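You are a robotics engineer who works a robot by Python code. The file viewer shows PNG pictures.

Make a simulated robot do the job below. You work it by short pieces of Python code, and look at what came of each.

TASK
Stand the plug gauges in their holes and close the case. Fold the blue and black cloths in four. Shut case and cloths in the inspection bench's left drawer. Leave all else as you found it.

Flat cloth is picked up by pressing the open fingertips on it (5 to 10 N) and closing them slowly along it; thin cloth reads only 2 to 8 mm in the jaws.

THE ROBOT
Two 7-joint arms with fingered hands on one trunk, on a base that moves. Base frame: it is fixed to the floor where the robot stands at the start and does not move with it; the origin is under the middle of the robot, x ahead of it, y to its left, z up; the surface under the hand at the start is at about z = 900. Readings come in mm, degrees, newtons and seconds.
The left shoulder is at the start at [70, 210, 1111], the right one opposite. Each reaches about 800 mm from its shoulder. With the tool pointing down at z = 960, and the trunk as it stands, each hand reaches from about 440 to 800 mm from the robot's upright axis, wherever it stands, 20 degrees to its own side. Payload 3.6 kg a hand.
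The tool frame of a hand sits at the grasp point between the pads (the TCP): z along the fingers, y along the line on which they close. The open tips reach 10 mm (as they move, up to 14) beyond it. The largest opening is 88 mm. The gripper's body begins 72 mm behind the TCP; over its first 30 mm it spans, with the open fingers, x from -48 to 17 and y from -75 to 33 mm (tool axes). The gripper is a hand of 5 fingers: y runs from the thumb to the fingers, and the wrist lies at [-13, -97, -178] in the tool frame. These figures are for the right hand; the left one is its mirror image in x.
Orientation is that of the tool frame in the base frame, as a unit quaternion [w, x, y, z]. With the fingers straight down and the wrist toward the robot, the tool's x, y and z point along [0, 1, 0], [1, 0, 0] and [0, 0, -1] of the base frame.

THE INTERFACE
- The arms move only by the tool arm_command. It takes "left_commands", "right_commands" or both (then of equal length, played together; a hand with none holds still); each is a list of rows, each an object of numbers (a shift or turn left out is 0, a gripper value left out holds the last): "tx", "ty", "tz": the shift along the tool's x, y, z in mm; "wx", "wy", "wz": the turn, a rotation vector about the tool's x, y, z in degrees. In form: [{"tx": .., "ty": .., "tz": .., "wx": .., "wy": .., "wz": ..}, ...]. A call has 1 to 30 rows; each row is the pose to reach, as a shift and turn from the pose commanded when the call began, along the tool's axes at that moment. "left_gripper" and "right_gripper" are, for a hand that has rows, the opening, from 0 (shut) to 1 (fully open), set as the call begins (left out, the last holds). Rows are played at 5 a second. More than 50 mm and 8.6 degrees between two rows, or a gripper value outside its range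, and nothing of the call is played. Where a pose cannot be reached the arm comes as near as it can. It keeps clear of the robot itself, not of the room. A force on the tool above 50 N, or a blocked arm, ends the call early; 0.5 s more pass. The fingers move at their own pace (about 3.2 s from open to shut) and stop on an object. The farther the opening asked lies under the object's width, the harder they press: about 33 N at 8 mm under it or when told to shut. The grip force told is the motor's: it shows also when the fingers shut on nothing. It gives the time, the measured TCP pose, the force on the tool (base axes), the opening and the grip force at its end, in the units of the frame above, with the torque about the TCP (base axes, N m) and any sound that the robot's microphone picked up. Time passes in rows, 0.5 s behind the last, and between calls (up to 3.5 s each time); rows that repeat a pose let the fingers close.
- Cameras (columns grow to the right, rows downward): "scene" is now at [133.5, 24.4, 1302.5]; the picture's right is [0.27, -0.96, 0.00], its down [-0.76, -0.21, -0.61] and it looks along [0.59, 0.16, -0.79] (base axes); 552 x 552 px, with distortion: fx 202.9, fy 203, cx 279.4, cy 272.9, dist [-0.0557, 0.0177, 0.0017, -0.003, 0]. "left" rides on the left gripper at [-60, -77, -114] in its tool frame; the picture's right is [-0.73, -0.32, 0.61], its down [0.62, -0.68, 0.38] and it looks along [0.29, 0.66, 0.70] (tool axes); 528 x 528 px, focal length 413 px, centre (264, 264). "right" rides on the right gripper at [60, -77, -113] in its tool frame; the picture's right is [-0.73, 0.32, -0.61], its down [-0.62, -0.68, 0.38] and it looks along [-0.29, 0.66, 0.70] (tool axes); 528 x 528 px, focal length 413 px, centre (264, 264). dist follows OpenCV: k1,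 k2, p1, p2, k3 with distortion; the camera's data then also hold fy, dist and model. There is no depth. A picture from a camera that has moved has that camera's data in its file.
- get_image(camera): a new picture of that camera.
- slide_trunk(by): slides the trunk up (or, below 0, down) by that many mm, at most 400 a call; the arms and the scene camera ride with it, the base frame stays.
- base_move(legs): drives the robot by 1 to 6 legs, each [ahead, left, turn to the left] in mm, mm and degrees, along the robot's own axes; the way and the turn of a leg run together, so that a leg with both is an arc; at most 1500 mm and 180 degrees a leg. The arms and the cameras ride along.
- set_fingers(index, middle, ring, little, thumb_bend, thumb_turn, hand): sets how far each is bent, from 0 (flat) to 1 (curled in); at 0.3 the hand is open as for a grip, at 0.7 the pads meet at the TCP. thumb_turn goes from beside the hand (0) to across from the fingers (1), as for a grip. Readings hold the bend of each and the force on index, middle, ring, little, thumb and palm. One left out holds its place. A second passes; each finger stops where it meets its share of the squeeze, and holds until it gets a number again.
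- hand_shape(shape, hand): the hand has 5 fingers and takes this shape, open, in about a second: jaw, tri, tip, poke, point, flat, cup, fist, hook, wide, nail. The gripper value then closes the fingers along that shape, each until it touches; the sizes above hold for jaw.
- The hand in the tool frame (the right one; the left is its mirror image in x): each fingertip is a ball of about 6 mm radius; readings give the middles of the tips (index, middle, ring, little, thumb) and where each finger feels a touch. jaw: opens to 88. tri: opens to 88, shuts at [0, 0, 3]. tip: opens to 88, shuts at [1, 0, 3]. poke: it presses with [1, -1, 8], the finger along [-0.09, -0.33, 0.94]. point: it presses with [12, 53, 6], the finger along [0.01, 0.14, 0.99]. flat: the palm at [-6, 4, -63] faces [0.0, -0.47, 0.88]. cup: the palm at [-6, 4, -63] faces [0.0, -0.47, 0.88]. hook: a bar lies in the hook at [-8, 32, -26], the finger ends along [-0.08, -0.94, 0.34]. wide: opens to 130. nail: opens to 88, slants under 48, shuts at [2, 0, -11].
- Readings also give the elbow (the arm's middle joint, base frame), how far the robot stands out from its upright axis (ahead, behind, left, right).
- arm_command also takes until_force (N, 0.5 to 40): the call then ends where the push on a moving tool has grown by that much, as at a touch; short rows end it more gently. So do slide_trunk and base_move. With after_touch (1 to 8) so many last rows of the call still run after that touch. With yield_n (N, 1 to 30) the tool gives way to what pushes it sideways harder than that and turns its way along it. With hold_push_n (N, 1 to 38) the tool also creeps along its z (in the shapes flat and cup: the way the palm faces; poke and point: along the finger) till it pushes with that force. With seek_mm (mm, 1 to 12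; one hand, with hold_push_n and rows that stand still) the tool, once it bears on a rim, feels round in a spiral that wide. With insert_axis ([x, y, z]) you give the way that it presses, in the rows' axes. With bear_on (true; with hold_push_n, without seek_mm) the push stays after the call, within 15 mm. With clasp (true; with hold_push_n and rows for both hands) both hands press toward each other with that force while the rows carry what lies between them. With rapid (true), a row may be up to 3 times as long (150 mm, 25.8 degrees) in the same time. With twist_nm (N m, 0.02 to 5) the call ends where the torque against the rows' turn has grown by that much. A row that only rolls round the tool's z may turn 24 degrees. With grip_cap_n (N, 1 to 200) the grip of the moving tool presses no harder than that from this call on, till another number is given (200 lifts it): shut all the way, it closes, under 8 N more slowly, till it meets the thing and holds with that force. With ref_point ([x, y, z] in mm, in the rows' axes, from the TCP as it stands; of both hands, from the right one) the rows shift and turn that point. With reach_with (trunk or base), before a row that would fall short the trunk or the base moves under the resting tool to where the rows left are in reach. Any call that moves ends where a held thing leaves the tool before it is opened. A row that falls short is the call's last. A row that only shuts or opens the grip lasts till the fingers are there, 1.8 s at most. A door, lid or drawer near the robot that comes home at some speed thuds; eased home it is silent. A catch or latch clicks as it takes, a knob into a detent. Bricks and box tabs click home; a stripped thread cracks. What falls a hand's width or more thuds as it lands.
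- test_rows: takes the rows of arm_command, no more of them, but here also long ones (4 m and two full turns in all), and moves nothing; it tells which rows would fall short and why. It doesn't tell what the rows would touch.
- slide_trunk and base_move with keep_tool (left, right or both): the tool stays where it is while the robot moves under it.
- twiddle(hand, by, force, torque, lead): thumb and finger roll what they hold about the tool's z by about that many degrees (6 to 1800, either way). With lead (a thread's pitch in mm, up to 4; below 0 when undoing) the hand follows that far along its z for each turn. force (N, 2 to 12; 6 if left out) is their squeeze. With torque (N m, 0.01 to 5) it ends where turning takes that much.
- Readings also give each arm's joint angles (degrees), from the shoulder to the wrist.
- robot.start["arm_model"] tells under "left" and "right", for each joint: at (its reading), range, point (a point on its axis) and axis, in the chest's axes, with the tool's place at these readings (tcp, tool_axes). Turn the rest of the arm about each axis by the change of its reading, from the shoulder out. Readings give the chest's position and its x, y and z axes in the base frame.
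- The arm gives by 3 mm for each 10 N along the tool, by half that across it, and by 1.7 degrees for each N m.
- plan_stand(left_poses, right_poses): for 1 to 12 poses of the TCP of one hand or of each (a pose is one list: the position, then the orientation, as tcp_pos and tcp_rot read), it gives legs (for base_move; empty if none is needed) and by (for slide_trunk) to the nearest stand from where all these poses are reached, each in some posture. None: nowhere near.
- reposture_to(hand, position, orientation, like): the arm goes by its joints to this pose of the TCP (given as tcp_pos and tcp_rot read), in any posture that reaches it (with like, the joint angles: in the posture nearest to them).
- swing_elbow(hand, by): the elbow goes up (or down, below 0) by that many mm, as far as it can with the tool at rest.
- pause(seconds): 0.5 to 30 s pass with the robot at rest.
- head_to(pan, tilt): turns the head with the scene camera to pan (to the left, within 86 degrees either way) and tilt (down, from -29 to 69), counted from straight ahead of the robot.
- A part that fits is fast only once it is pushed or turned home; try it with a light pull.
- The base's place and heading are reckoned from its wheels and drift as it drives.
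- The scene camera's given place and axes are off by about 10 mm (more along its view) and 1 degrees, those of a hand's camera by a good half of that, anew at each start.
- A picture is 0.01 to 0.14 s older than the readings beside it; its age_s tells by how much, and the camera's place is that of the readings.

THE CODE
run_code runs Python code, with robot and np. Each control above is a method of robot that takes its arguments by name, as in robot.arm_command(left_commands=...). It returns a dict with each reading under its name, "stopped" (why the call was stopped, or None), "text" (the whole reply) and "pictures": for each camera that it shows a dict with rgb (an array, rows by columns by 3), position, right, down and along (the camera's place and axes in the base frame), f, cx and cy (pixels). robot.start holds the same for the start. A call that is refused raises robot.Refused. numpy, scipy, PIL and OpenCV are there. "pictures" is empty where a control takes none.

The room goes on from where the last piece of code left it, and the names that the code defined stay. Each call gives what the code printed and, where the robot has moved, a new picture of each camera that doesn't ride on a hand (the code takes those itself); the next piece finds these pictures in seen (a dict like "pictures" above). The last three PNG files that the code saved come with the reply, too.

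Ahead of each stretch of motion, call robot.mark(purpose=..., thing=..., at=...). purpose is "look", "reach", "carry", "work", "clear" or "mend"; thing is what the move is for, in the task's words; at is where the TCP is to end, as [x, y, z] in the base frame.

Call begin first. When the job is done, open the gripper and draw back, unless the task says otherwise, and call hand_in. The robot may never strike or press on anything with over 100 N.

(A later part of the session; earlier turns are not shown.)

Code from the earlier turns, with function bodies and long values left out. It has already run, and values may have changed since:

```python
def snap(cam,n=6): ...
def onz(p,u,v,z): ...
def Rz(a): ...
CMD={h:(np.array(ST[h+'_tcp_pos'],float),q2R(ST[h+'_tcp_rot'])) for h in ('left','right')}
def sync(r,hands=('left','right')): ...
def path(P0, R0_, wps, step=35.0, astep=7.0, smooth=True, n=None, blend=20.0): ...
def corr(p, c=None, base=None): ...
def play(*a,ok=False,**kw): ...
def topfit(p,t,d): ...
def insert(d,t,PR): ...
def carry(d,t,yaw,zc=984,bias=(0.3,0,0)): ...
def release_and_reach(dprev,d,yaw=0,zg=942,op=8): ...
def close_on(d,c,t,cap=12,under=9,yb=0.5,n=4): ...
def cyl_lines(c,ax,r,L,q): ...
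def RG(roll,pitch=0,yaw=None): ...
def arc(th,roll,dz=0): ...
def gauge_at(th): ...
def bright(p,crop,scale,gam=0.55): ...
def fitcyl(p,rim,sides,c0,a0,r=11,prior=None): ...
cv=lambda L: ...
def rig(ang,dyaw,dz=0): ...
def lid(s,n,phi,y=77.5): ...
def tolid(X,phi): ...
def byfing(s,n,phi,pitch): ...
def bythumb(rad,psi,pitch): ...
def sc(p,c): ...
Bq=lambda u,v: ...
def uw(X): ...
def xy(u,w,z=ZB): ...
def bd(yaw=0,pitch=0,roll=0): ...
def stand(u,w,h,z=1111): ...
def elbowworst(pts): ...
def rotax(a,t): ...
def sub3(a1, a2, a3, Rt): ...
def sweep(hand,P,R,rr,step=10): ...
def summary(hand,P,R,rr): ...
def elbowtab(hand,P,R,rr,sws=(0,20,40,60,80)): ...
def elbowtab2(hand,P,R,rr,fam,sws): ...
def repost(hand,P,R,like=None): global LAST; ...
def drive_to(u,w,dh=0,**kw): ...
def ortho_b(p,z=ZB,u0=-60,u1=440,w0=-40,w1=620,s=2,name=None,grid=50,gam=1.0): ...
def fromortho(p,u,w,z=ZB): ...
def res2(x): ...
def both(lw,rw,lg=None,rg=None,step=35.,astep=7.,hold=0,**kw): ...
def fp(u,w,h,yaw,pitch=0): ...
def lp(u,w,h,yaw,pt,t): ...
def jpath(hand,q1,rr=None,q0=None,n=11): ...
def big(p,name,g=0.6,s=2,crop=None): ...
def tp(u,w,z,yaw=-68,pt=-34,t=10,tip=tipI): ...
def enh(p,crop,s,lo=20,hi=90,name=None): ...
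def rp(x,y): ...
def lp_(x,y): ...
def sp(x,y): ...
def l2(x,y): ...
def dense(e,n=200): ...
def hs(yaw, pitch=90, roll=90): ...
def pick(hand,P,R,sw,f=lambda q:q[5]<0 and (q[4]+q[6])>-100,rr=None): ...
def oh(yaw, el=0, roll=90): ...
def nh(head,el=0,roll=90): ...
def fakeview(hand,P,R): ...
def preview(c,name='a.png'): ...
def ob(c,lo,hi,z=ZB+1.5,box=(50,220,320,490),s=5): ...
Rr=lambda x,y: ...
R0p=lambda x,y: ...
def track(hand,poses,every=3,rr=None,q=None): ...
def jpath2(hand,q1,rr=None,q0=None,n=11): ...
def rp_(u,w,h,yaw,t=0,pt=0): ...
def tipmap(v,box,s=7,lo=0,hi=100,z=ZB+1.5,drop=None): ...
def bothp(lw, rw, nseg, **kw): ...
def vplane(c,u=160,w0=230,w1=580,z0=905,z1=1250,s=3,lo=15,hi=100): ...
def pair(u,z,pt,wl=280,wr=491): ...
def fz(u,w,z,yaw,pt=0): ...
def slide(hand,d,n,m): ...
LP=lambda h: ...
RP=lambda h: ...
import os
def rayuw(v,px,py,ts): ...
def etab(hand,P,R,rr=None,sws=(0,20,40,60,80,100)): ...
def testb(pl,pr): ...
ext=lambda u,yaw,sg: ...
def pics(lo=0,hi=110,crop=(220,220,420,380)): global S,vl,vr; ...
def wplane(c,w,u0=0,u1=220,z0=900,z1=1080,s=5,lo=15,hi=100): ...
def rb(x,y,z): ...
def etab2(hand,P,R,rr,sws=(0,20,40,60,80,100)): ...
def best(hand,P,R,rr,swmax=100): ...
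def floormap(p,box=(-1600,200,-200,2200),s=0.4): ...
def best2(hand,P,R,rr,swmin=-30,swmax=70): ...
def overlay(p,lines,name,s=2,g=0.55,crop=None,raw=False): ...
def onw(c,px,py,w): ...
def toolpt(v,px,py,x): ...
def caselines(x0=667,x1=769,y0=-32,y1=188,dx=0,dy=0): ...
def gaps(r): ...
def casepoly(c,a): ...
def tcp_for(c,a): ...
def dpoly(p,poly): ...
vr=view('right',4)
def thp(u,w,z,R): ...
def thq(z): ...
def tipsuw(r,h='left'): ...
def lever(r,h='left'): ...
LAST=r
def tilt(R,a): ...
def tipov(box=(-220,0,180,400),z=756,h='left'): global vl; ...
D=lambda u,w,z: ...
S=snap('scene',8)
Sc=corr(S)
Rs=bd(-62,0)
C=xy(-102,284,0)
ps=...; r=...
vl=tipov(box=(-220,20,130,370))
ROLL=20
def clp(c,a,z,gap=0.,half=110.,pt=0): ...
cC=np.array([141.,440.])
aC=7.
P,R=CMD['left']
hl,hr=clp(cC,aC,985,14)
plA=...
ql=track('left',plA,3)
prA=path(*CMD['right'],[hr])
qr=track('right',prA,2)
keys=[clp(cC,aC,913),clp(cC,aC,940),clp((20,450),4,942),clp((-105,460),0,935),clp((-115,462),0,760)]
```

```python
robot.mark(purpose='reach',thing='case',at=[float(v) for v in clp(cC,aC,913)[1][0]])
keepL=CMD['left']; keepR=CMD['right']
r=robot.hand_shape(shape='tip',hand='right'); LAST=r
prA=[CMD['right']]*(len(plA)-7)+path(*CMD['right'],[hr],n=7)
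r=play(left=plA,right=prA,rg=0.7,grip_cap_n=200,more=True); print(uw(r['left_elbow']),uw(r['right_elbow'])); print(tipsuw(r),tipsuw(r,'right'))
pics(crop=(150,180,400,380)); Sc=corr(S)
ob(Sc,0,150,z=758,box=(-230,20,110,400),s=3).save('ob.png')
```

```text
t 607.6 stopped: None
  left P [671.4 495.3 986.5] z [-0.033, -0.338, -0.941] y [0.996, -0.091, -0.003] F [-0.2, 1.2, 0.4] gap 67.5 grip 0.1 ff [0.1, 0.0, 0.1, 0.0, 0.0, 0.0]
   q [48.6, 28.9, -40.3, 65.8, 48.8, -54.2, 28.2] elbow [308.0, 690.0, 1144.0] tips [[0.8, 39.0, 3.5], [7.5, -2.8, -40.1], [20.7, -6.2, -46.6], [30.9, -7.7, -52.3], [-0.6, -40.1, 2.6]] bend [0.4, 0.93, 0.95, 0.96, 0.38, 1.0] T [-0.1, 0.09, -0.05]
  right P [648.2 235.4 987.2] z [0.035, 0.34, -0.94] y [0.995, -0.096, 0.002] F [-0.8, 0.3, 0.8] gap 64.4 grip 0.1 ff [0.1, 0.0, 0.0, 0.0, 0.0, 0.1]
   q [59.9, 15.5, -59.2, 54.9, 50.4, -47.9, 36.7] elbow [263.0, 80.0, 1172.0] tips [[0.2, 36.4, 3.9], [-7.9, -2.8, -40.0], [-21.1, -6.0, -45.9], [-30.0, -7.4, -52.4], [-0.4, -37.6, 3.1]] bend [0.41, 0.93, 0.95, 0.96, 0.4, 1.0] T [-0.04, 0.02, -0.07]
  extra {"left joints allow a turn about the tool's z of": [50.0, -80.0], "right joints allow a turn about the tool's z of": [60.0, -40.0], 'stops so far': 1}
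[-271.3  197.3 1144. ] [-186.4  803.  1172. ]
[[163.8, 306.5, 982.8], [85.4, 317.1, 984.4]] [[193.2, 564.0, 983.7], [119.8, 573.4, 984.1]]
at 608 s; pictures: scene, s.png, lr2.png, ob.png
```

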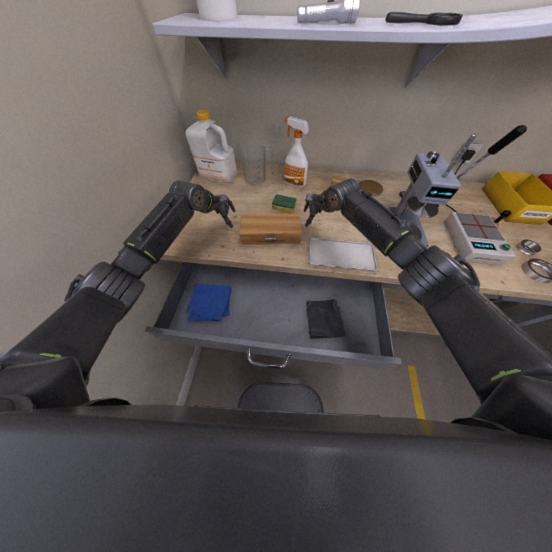

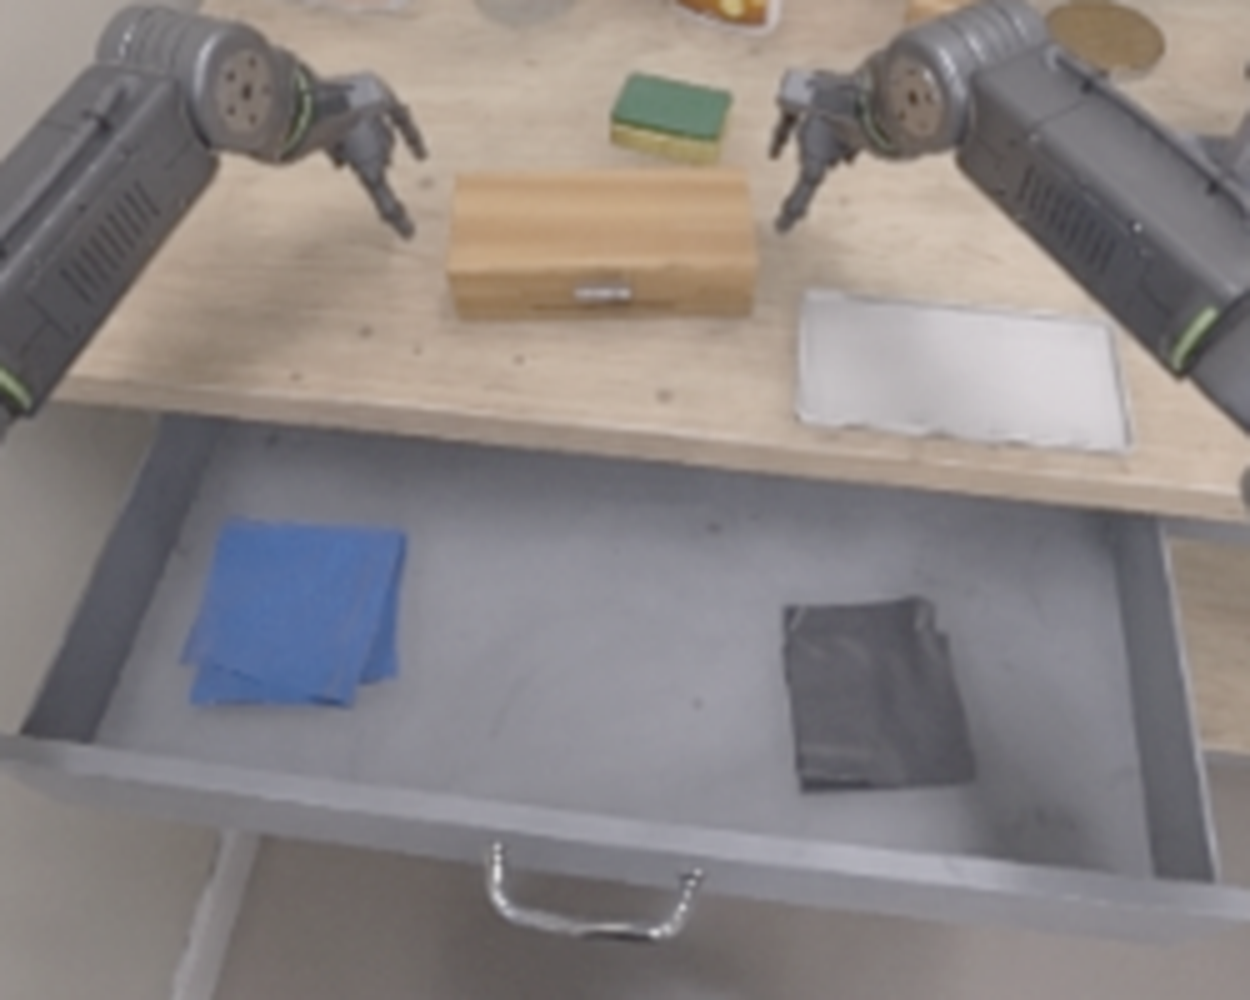

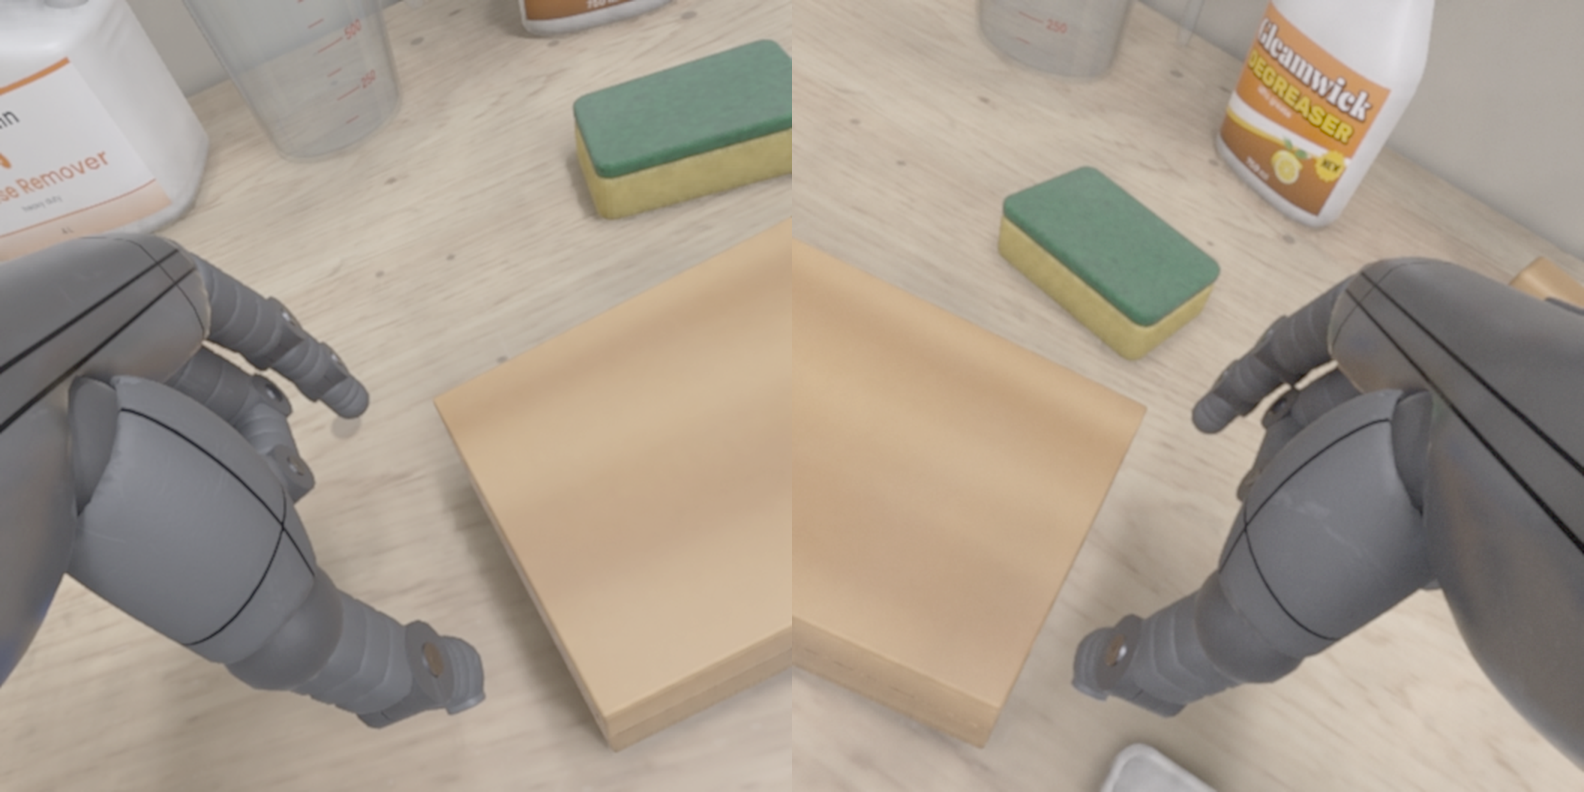

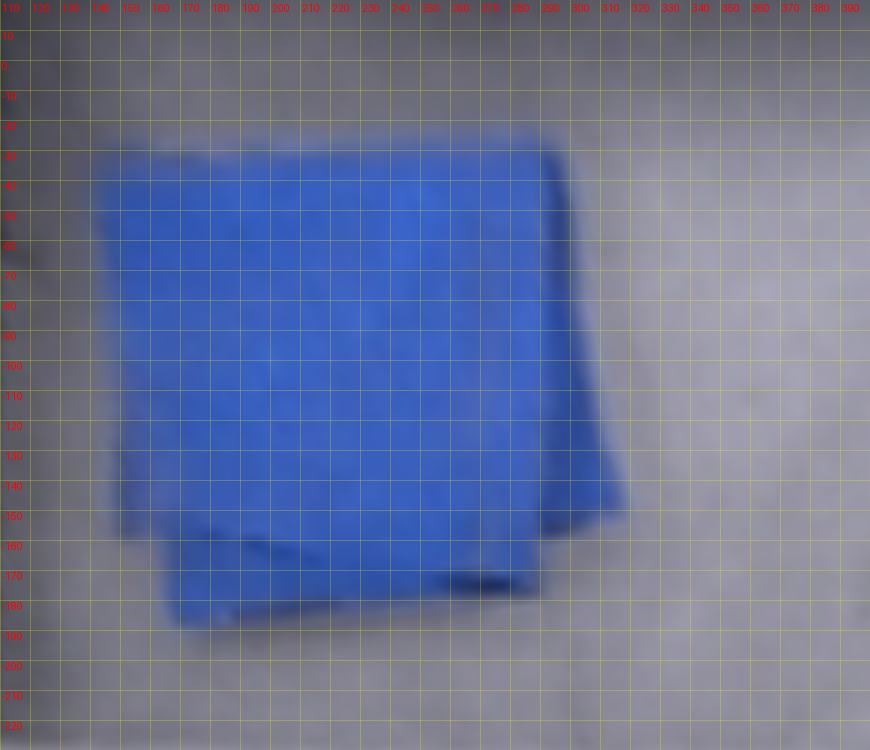

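```python
Lc=corr(vl); Rc=corr(vr)
K={}
for nm,c,px in (('BL',Lc,(434,402)),('FL',Lc,(608,718)),('BR',Rc,(1147-792,407)),('FR',Rc,(998-792,708))):
    K[nm]=uw(onz(c,px[0]/1.5,px[1]/1.5,961))[:2]; print(nm,np.round(K[nm],1))
print('FLb',np.round(uw(onz(Lc,617/1.5,751/1.5,904.5)),1),'FRb',np.round(uw(onz(Rc,(984-792)/1.5,747/1.5,904.5)),1))
EL=(K['BL']+K['FL'])/2; ER=(K['BR']+K['FR'])/2; print((EL+ER)/2,np.linalg.norm(ER-EL),np.degrees(np.arctan2((ER-EL)[0],(ER-EL)[1])))
for a,b in (('BL','FL'),('BR','FR')): d=K[a]-K[b]; print(np.linalg.norm(d),np.degrees(np.arctan2(-d[1],d[0])))
```

```text
BL [170.4 327.3]
FL [ 74.2 342.6]
BR [202.6 544.2]
FR [105.7 558.3]
FLb [ 75.  342.3 904.5] FRb [106.5 558.7 904.5]
[138.2 443.1] 218.6254025586226 8.39273158162164
97.42190091153628 9.060064547857513
97.93657297746816 8.302005950258964
at 608 s; pictures: none, as the robot has not moved
```

```python
cC=np.array([138.2,443.1]); aC=8.5
k1=clp(cC,aC,955,11,109.3); k2=clp(cC,aC,913.8,5,109.3)
pl,pr=bothp([k1[0],k2[0]],[k1[1],k2[1]],[2,3])
r=play(left=pl,right=pr,lg=0.64,rg=0.64,more=True); print(tipsuw(r),tipsuw(r,'right'))
pics(crop=(180,170,380,300)); os.remove('s.png')
```

```text
t 609.3 stopped: None
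  left P [663.7 484.1 914.9] z [-0.026, -0.341, -0.94] y [0.998, -0.064, -0.005] F [-0.1, 0.6, 1.0] gap 58.2 grip 0.0 ff [0.1, 0.0, 0.1, 0.0, 0.1, 0.1]
   q [44.4, 24.3, -41.2, 57.9, 45.5, -45.1, 27.4] elbow [299.0, 669.0, 1121.0] tips [[0.4, 34.2, 4.2], [7.5, -2.8, -40.1], [20.6, -6.0, -46.2], [30.9, -7.7, -52.3], [0.0, -35.5, 3.0]] bend [0.44, 0.93, 0.95, 0.96, 0.43, 0.99] T [0.0, 0.13, -0.02]
  right P [649.3 242.9 916.1] z [0.021, 0.341, -0.94] y [0.998, -0.066, -0.002] F [-0.2, -0.1, 1.1] gap 60.3 grip 0.1 ff [0.1, 0.0, 0.0, 0.0, 0.1, 0.0]
   q [57.1, 7.7, -58.1, 37.3, 55.2, -37.4, 23.4] elbow [267.0, 121.0, 1157.0] tips [[-0.2, 34.9, 3.8], [-8.0, -2.9, -39.6], [-21.1, -5.7, -47.4], [-30.0, -7.4, -52.4], [0.1, -34.9, 3.3]] bend [0.44, 0.93, 0.95, 0.96, 0.43, 0.99] T [0.0, 0.1, -0.02]
  extra {"left joints allow a turn about the tool's z of": [40.0, -70.0], "right joints allow a turn about the tool's z of": [40.0, 0.0], 'stops so far': 1}
[[153.8, 319.3, 910.7], [84.9, 329.7, 912.2]] [[191.1, 556.0, 912.4], [122.0, 566.1, 913.1]]
at 609 s; pictures: scene, lr2.png
```

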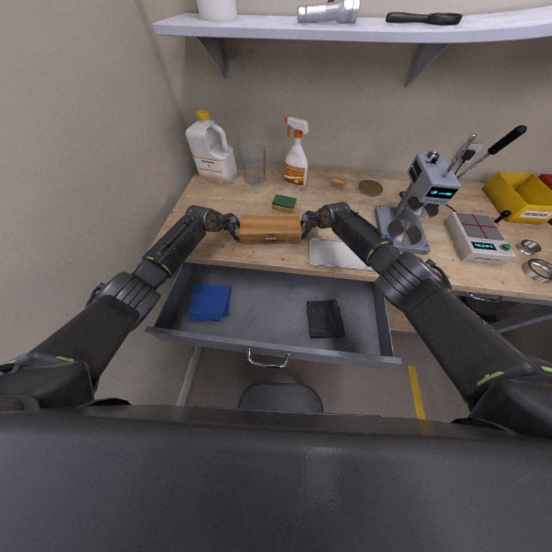

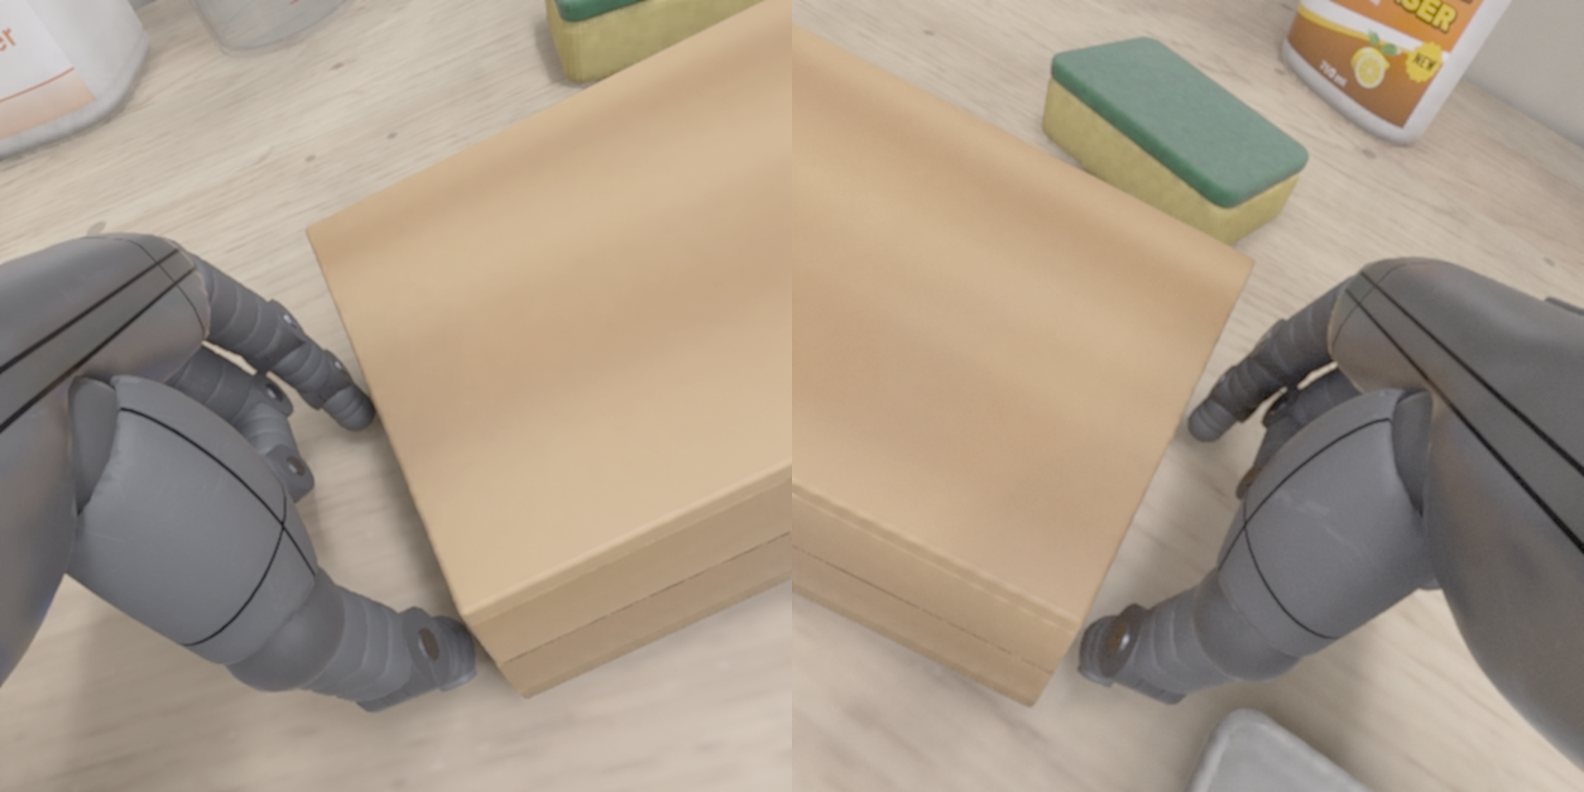

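```python
robot.mark(purpose='carry',thing='case',at=[float(v) for v in clp((-115,462),0,760)[1][0]])
PL,RL=CMD['left']; PR,RR=CMD['right']
up=np.array([0,0,2.])
try:
    r=play(left=[(PL+up,RL)]*10,right=[(PR+up*0.6,RR)]*10,hold_push_n=24,clasp=True,more=True,ok=True)
    print(tipsuw(r),tipsuw(r,'right'))
    pics(crop=(180,170,380,300)); os.remove('s.png')
except robot.Refused as e: print('refused',e)
```

```text
t 612.0 stopped: None
  left P [663.9 474.4 916.7] z [-0.018, -0.329, -0.944] y [0.999, -0.041, -0.005] F [0.3, 22.9, 0.9] gap 52.0 grip 1.1 ff [17.9, 0.1, 0.0, 0.0, 4.0, 0.0]
   q [44.7, 23.0, -41.5, 58.1, 41.9, -46.0, 31.1] elbow [300.0, 662.0, 1120.0] tips [[3.8, 34.4, 3.3], [7.0, -3.2, -40.7], [20.7, -6.0, -47.9], [30.5, -7.6, -53.7], [5.3, -31.3, 2.0]] bend [0.44, 0.94, 0.96, 0.97, 0.46, 1.0] T [0.09, 0.14, 0.47]
  right P [649.9 250.7 916.2] z [0.026, 0.326, -0.945] y [0.996, -0.09, -0.004] F [-5.7, -24.2, 0.9] gap 46.7 grip 0.7 ff [20.7, 0.0, 0.0, 0.0, 2.9, 0.0]
   q [57.4, 6.4, -58.9, 37.0, 51.7, -37.7, 27.8] elbow [269.0, 128.0, 1158.0] tips [[-1.8, 29.0, 2.9], [-7.3, -3.2, -41.6], [-21.0, -5.0, -47.7], [-31.0, -6.1, -53.4], [-4.1, -31.0, 2.5]] bend [0.49, 0.94, 0.96, 0.97, 0.48, 1.0] T [-0.06, 0.03, -0.51]
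  extra {'left_mean force': [0.71, 18.93, 1.12], 'left_touch': [[-0.9, 36.0, 7.8], None, None, None, [0.2, -31.6, 4.7]], 'right_mean force': [-2.44, -20.11, 0.94], 'right_touch': [[-1.1, 30.7, 8.8], None, None, None, [0.7, -31.2, 4.3]], "left joints allow a turn about the tool's z of": [40.0, -70.0], "right joints allow a turn about the tool's z of": [40.0, -10.0], 'stops so far': 1}
[[155.5, 324.5, 912.2], [90.5, 333.9, 913.2]] [[184.5, 551.6, 912.8], [125.3, 561.3, 912.6]]
at 612 s; pictures: scene, lr2.png
```

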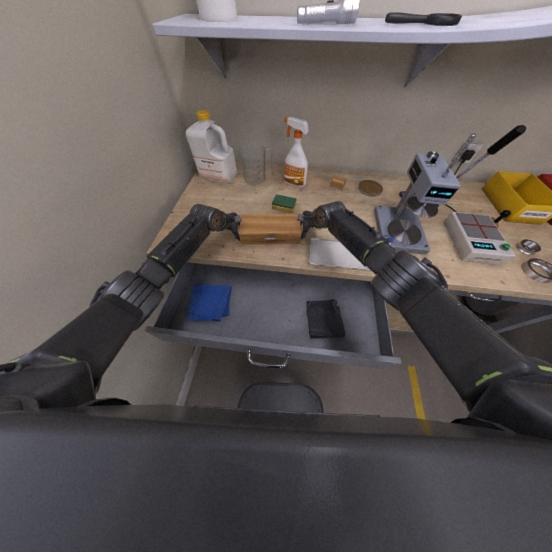

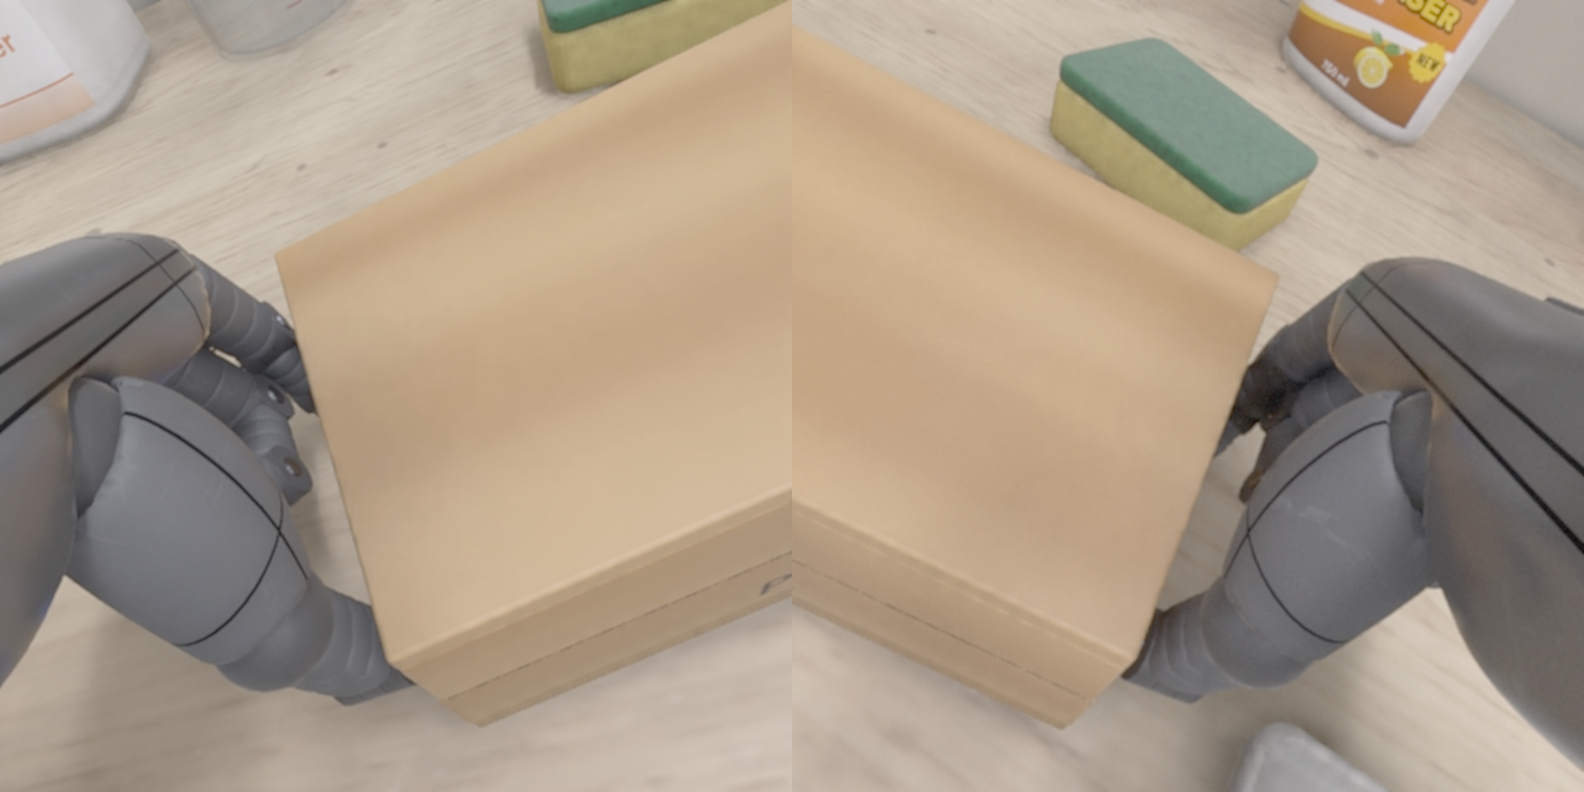

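```python
def clp2(c,a,z,gap=0.,dy=-16.,yin=4.,half=109.3):
    L=np.array([np.sin(np.radians(a)),np.cos(np.radians(a))]); Dv=np.array([L[1],-L[0]]); c=np.array(c,float); o=[]
    for s in (-1,1):
        R=bd(a-s*yin,0,s*ROLL); T=c+s*(half+6+gap)*L+dy*Dv
        o.append((xy(T[0],T[1],z)-R@np.array([0,0,3.]),R))
    return o
cC=np.array([138.2,442.6])
k1=clp(cC,aC,915.5,4,109.3); k2=clp2(cC,aC,915.5,4.5)
pl=[k1[0],k1[0]]+path(*k1[0],[k2[0]],n=3); pr=[k1[1],k1[1]]+path(*k1[1],[k2[1]],n=3)
r=play(left=pl[:2],right=pr[:2],quiet=True); print(r['left_finger forces'],r['right_finger forces'])
r=play(left=pl[2:],right=pr[2:],lg=0.44,rg=0.44,more=False); print(tipsuw(r),tipsuw(r,'right'))
PL,RL=CMD['left']; PR,RR=CMD['right']
r=play(left=[(PL,RL)]*10,right=[(PR,RR)]*10,hold_push_n=25,clasp=True,more=True,ok=True)
print(tipsuw(r),tipsuw(r,'right'))
pics(crop=(180,170,380,300)); os.remove('s.png')
```

```text
NOTE left off by [-0.1 -6.8 -0.4]
  NOTE right off by [ 0.3  6.1 -1.1]
[4.0, 0.0, 0.1, 0.1, 1.3, 0.1] [6.8, 0.0, 0.0, 0.1, 1.4, 0.1]
t 614.9 stopped: stopped in row 3 (left hand): the held thing left the tool; the commanded pose is now the measured one
  left P [649.1 479.8 918.6] z [-0.004, -0.349, -0.937] y [1.0, -0.017, 0.002] F [1.2, 6.8, 1.0] gap 52.1 grip 0.1 ff [1.4, 0.0, 0.1, 0.0, 4.6, 0.0]
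  right P [632.2 250.  918.3] z [0.036, 0.352, -0.935] y [0.994, -0.11, -0.003] F [-0.2, -5.1, 0.6] gap 48.0 grip 0.0 ff [0.1, 0.0, 0.0, 0.0, 4.6, 0.1]
  extra {'left_touch': [[-4.5, 31.4, 4.8], None, None, None, [-0.9, -32.9, 7.6]], 'right_touch': [None, None, None, None, [1.8, -32.3, 7.5]], "left joints allow a turn about the tool's z of": [50.0, -80.0], "right joints allow a turn about the tool's z of": [50.0, -10.0], 'stops so far': 1, 'stopped in row 3 (left hand)': 'the held thing left the tool; the commanded pose is now the measured one'}
Traceback (most recent call last):
  File "code287", line 11, in <module>
    r=play(left=pl[2:],right=pr[2:],lg=0.44,rg=0.44,more=False); print(tipsuw(r),tipsuw(r,'right'))
  File "code22", line 6, in play
    if r.get('stopped') and not ok: raise Stop(r['stopped'])
                                    ^^^^^^^^^^^^^^^^^^^^^^^^
Stop: stopped in row 3 (left hand): the held thing left the tool; the commanded pose is now the measured one
at 615 s; pictures: scene
```

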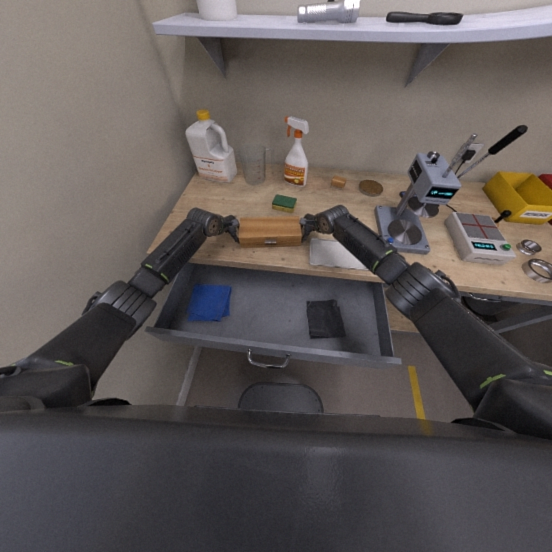

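```python
r=LAST; sync(r); print(tipsuw(r),tipsuw(r,'right'),r['left_fingertips'],r['right_fingertips'])
pics(crop=(180,170,380,300)); os.remove('s.png')
```

```text
[[136.7, 326.2, 915.3], [76.1, 334.4, 916.1]] [[167.2, 554.2, 915.7], [108.3, 563.2, 915.8]] [[-0.2, 30.5, 3.7], [7.4, -3.3, -40.2], [21.7, -4.7, -46.8], [30.6, -5.9, -53.2], [2.9, -30.5, 1.5]] [[0.7, 29.0, 3.0], [-6.7, -3.0, -38.8], [-19.8, -6.1, -46.9], [-29.6, -7.1, -51.9], [-2.1, -30.5, 2.0]]
at 615 s; pictures: lr2.png
```

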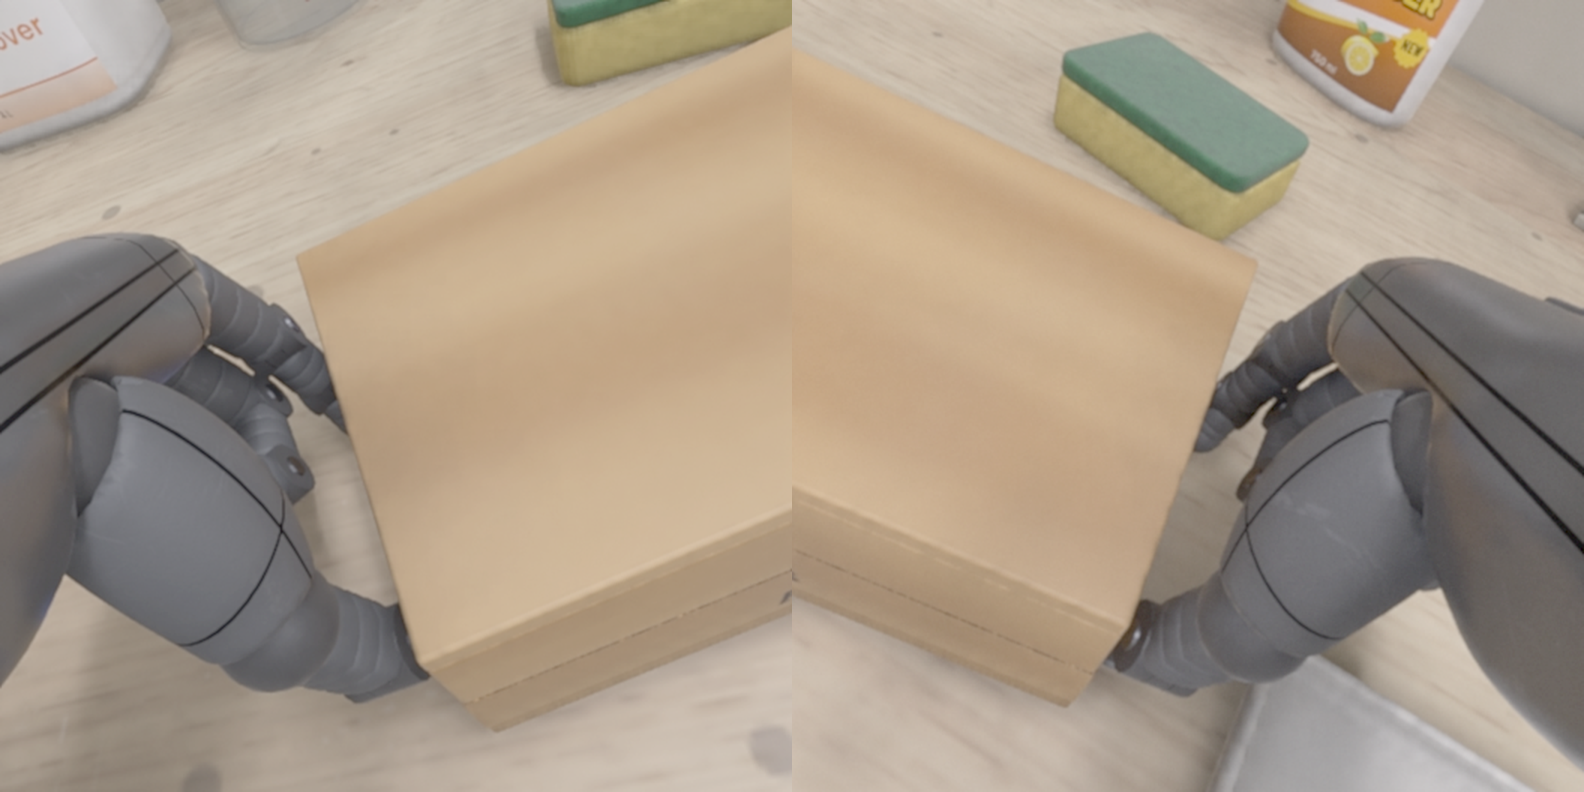

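```python
Lc=corr(vl); Rc=corr(vr)
K={}
for nm,c,px in (('BL',Lc,(297,258)),('FL',Lc,(425,668)),('BR',Rc,(1257-792,262)),('FR',Rc,(1127-792,629))):
    K[nm]=uw(onz(c,px[0]/1.5,px[1]/1.5,961))[:2]; print(nm,np.round(K[nm],1))
print('FLb',np.round(uw(onz(Lc,497/1.5,731/1.5,904.5)),1),'FRb',np.round(uw(onz(Rc,(1068-792)/1.5,707/1.5,904.5)),1))
EL=(K['BL']+K['FL'])/2; ER=(K['BR']+K['FR'])/2; print(EL,ER,(EL+ER)/2,np.linalg.norm(ER-EL),np.degrees(np.arctan2((ER-EL)[0],(ER-EL)[1])))
```

```text
BL [152.4 328.7]
FL [ 56.6 344.8]
BR [187.1 543.9]
FR [ 91.4 559.7]
FLb [ 57.9 344.2 904.5] FRb [ 92.2 559.6 904.5]
[104.5 336.7] [139.2 551.8] [121.9 444.3] 217.86056076235002 9.174838060281457
at 615 s; pictures: none, as the robot has not moved
```

```python
cC=np.array([121.9,444.0]); aC=9.2
Lw=xy(np.sin(np.radians(aC)),np.cos(np.radians(aC)),0)-xy(0,0,0)
PL,RL=CMD['left']; PR,RR=CMD['right']
k1=[(PL-Lw*9,RL),(PR+Lw*8,RR)]; k2=clp2(cC,aC,914.5,6.5,dy=-15.5)
r=play(left=[(PL-Lw*5,RL),k1[0]],right=[(PR+Lw*4,RR),k1[1]],ok=True,quiet=True); print(r['stopped'],r['left_finger forces'],r['right_finger forces'])
if max(r['left_finger forces']+r['right_finger forces'])<1:
    r=play(left=path(*CMD['left'],[k2[0]],n=3),right=path(*CMD['right'],[k2[1]],n=3),lg=0.44,rg=0.44); print(tipsuw(r),tipsuw(r,'right'))
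    PL,RL=CMD['left']; PR,RR=CMD['right']; CM0=dict(CMD)
    r=play(left=[(PL,RL)]*11,right=[(PR,RR)]*11,hold_push_n=25,clasp=True,more=True,ok=True)
    print(tipsuw(r),tipsuw(r,'right'))
pics(crop=(180,170,380,300)); os.remove('s.png')
```

```text
None [0.1, 0.0, 0.1, 0.1, 0.0, 0.1] [0.1, 0.1, 0.0, 0.0, 0.0, 0.0]
t 618.0 stopped: None
  left P [629.7 488.5 917. ] z [0.007, -0.344, -0.939] y [1.0, 0.017, 0.001] F [0.1, 0.8, 0.8] gap 38.0 grip 0.0 ff [0.1, 0.0, 0.0, 0.0, 0.0, 0.0]
  right P [617.9 246.1 918.2] z [0.042, 0.339, -0.94] y [0.992, -0.123, -0.0] F [0.3, -0.3, 0.6] gap 38.4 grip 0.0 ff [0.0, 0.0, 0.1, 0.0, 0.0, 0.0]
  extra {"left joints allow a turn about the tool's z of": [70.0, -50.0], "right joints allow a turn about the tool's z of": [60.0, -20.0], 'stops so far': 1}
[[110.5, 321.2, 913.5], [60.9, 332.5, 914.7]] [[149.8, 561.9, 915.6], [99.3, 567.0, 915.3]]
t 620.9 stopped: None
  left P [629.6 480.4 917.4] z [0.007, -0.325, -0.946] y [1.0, 0.017, 0.001] F [2.3, 28.9, 1.5] gap 39.3 grip 0.0 ff [10.0, 0.1, 0.0, 0.0, 18.1, 0.0]
   q [37.1, 27.4, -39.4, 73.0, 33.1, -50.5, 42.9] elbow [272.0, 689.0, 1100.0] tips [[-0.5, 25.1, 3.6], [7.4, -3.3, -40.2], [21.7, -4.7, -46.8], [30.6, -5.9, -53.2], [3.0, -26.2, 3.0]] bend [0.52, 0.93, 0.95, 0.97, 0.51, 1.0] T [0.12, 0.06, -0.28]
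  right P [618.4 252.8 918.4] z [0.037, 0.325, -0.945] y [0.992, -0.125, -0.004] F [-2.8, -30.0, 4.5] gap 39.5 grip 0.0 ff [9.8, 0.0, 0.1, 0.0, 19.7, 0.0]
   q [51.5, 14.2, -58.9, 56.8, 39.8, -43.9, 43.7] elbow [242.0, 90.0, 1133.0] tips [[0.6, 24.7, 3.0], [-6.7, -3.0, -38.8], [-19.8, -6.1, -46.9], [-29.6, -7.1, -51.9], [-3.8, -27.0, 3.0]] bend [0.52, 0.93, 0.95, 0.96, 0.52, 1.0] T [-0.12, 0.28, 0.3]
  extra {'left_mean force': [1.07, 18.58, 2.71], 'left_touch': [[-3.1, 26.5, 8.9], None, None, None, [1.1, -27.5, 7.8]], 'right_mean force': [-1.85, -19.49, 3.4], 'right_touch': [[2.4, 27.9, 8.1], None, None, None, [-1.5, -28.3, 8.6]], "left joints allow a turn about the tool's z of": [70.0, -50.0], "right joints allow a turn about the tool's z of": [60.0, -20.0], 'stops so far': 1}
[[112.1, 330.1, 914.2], [61.4, 338.4, 913.6]] [[148.9, 555.3, 915.7], [97.8, 564.0, 914.4]]
at 621 s; pictures: scene, lr2.png
```

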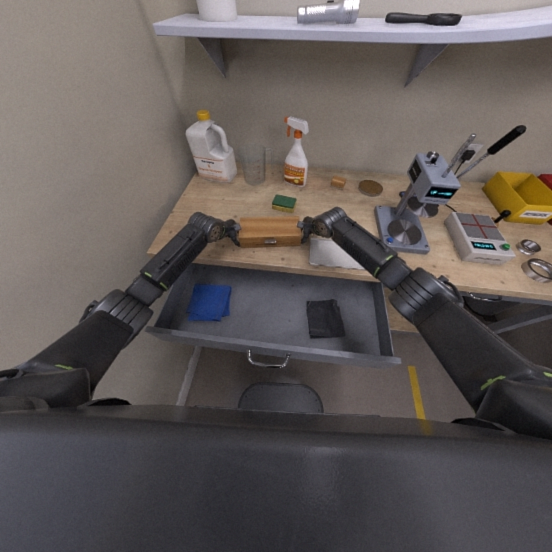

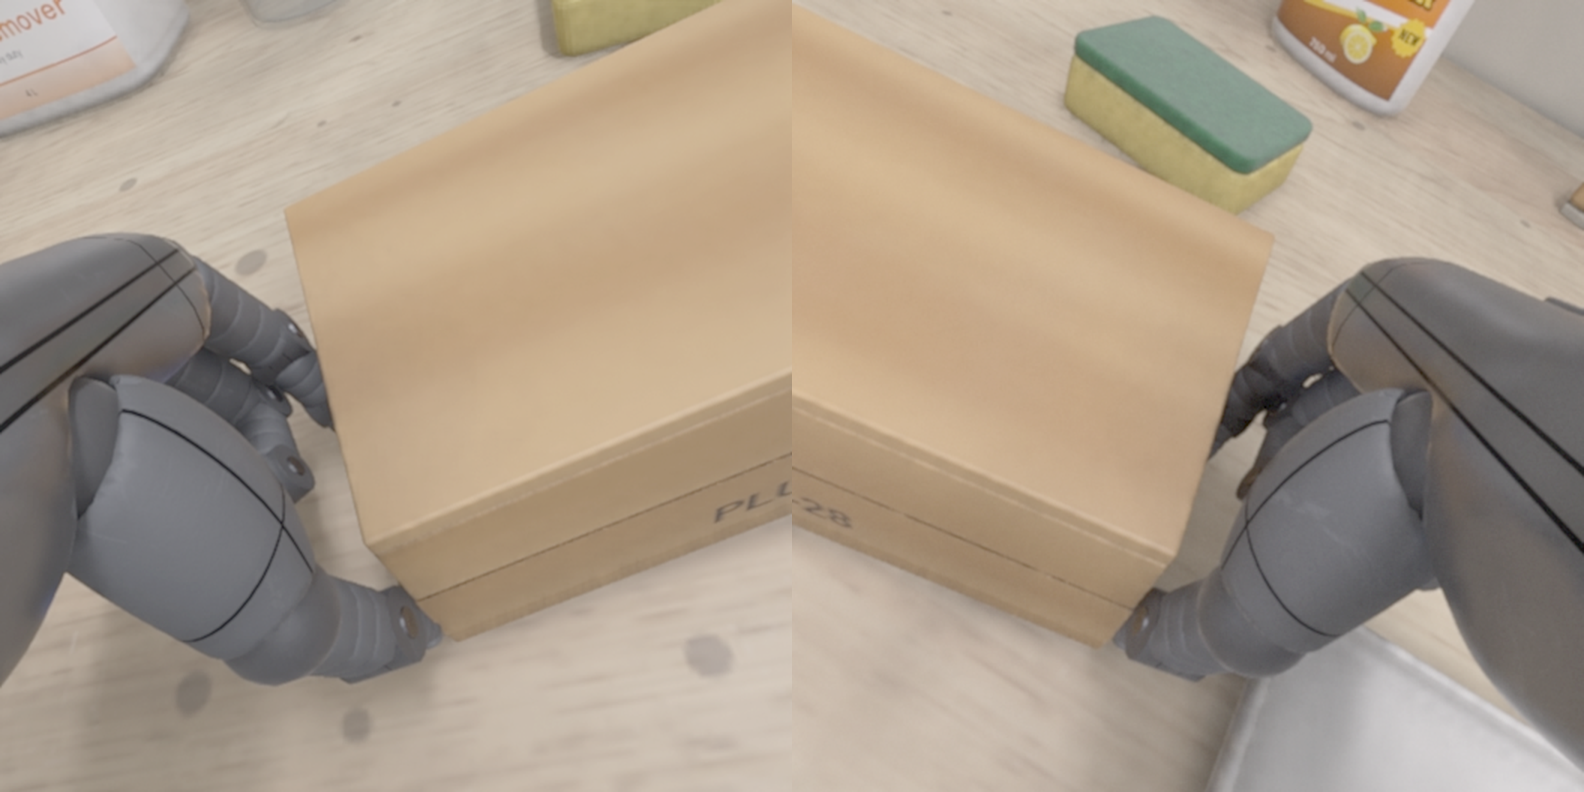

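```python
for h in CMD: CMD[h]=(CMD[h][0],CM0[h][1])
def clasp(pl,pr,n=28,**kw):
    r=play(left=pl,right=pr,hold_push_n=n,clasp=True,ok=True,**kw)
    if not r['stopped']:
        CMD['left']=(CMD['left'][0],pl[-1][1]); CMD['right']=(CMD['right'][0],pr[-1][1])
    print(tipsuw(r),tipsuw(r,'right')); return r
PL,RL=CMD['left']; PR,RR=CMD['right']
pl=[];pr=[]
for t,z in ((0.5,0),(1,0),(1,0),(1,2),(1,5),(1,8),(1,11),(1,11)):
    pl.append((PL+[0,0,z],Rz(-1.6*t)@RL)); pr.append((PR+[0,0,z],Rz(1.6*t)@RR))
r=clasp(pl,pr,more=True)
pics(crop=(180,170,380,300)); os.remove('s.png')
```

```text
t 623.2 stopped: None
  left P [629.3 480.4 924.6] z [-0.011, -0.322, -0.947] y [1.0, -0.007, -0.009] F [1.6, 27.9, -5.2] gap 38.4 grip 0.1 ff [9.9, 0.0, 0.0, 0.1, 17.0, 0.1]
   q [37.6, 28.2, -39.5, 74.4, 35.0, -52.1, 41.4] elbow [273.0, 693.0, 1103.0] tips [[-0.3, 26.1, 4.0], [7.4, -3.3, -40.2], [21.7, -4.7, -46.8], [30.6, -5.9, -53.2], [3.0, -26.2, 3.0]] bend [0.51, 0.93, 0.95, 0.97, 0.52, 1.0] T [0.19, 0.15, -0.3]
  right P [618.9 253.  925.7] z [0.027, 0.323, -0.946] y [0.995, -0.098, -0.005] F [-1.8, -27.6, -4.4] gap 39.1 grip 0.1 ff [9.0, 0.1, 0.0, 0.0, 17.8, 0.0]
   q [51.9, 15.1, -58.8, 58.5, 41.4, -45.0, 41.8] elbow [242.0, 85.0, 1136.0] tips [[0.6, 25.9, 3.2], [-6.7, -3.0, -38.8], [-19.8, -6.1, -46.9], [-29.6, -7.1, -51.9], [-3.0, -24.9, 2.9]] bend [0.51, 0.93, 0.95, 0.96, 0.54, 1.0] T [-0.12, 0.05, 0.25]
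  extra {'left_touch': [[-2.2, 26.6, 8.8], None, None, None, [0.2, -28.4, 8.3]], 'right_touch': [[2.0, 28.0, 7.7], None, None, None, [-0.7, -28.3, 9.3]], "left joints allow a turn about the tool's z of": [70.0, -50.0], "right joints allow a turn about the tool's z of": [60.0, -20.0], 'stops so far': 1}
[[112.8, 330.5, 920.7], [60.9, 337.8, 921.0]] [[150.4, 554.2, 922.7], [100.4, 563.5, 922.1]]
at 623 s; pictures: scene, lr2.png
```

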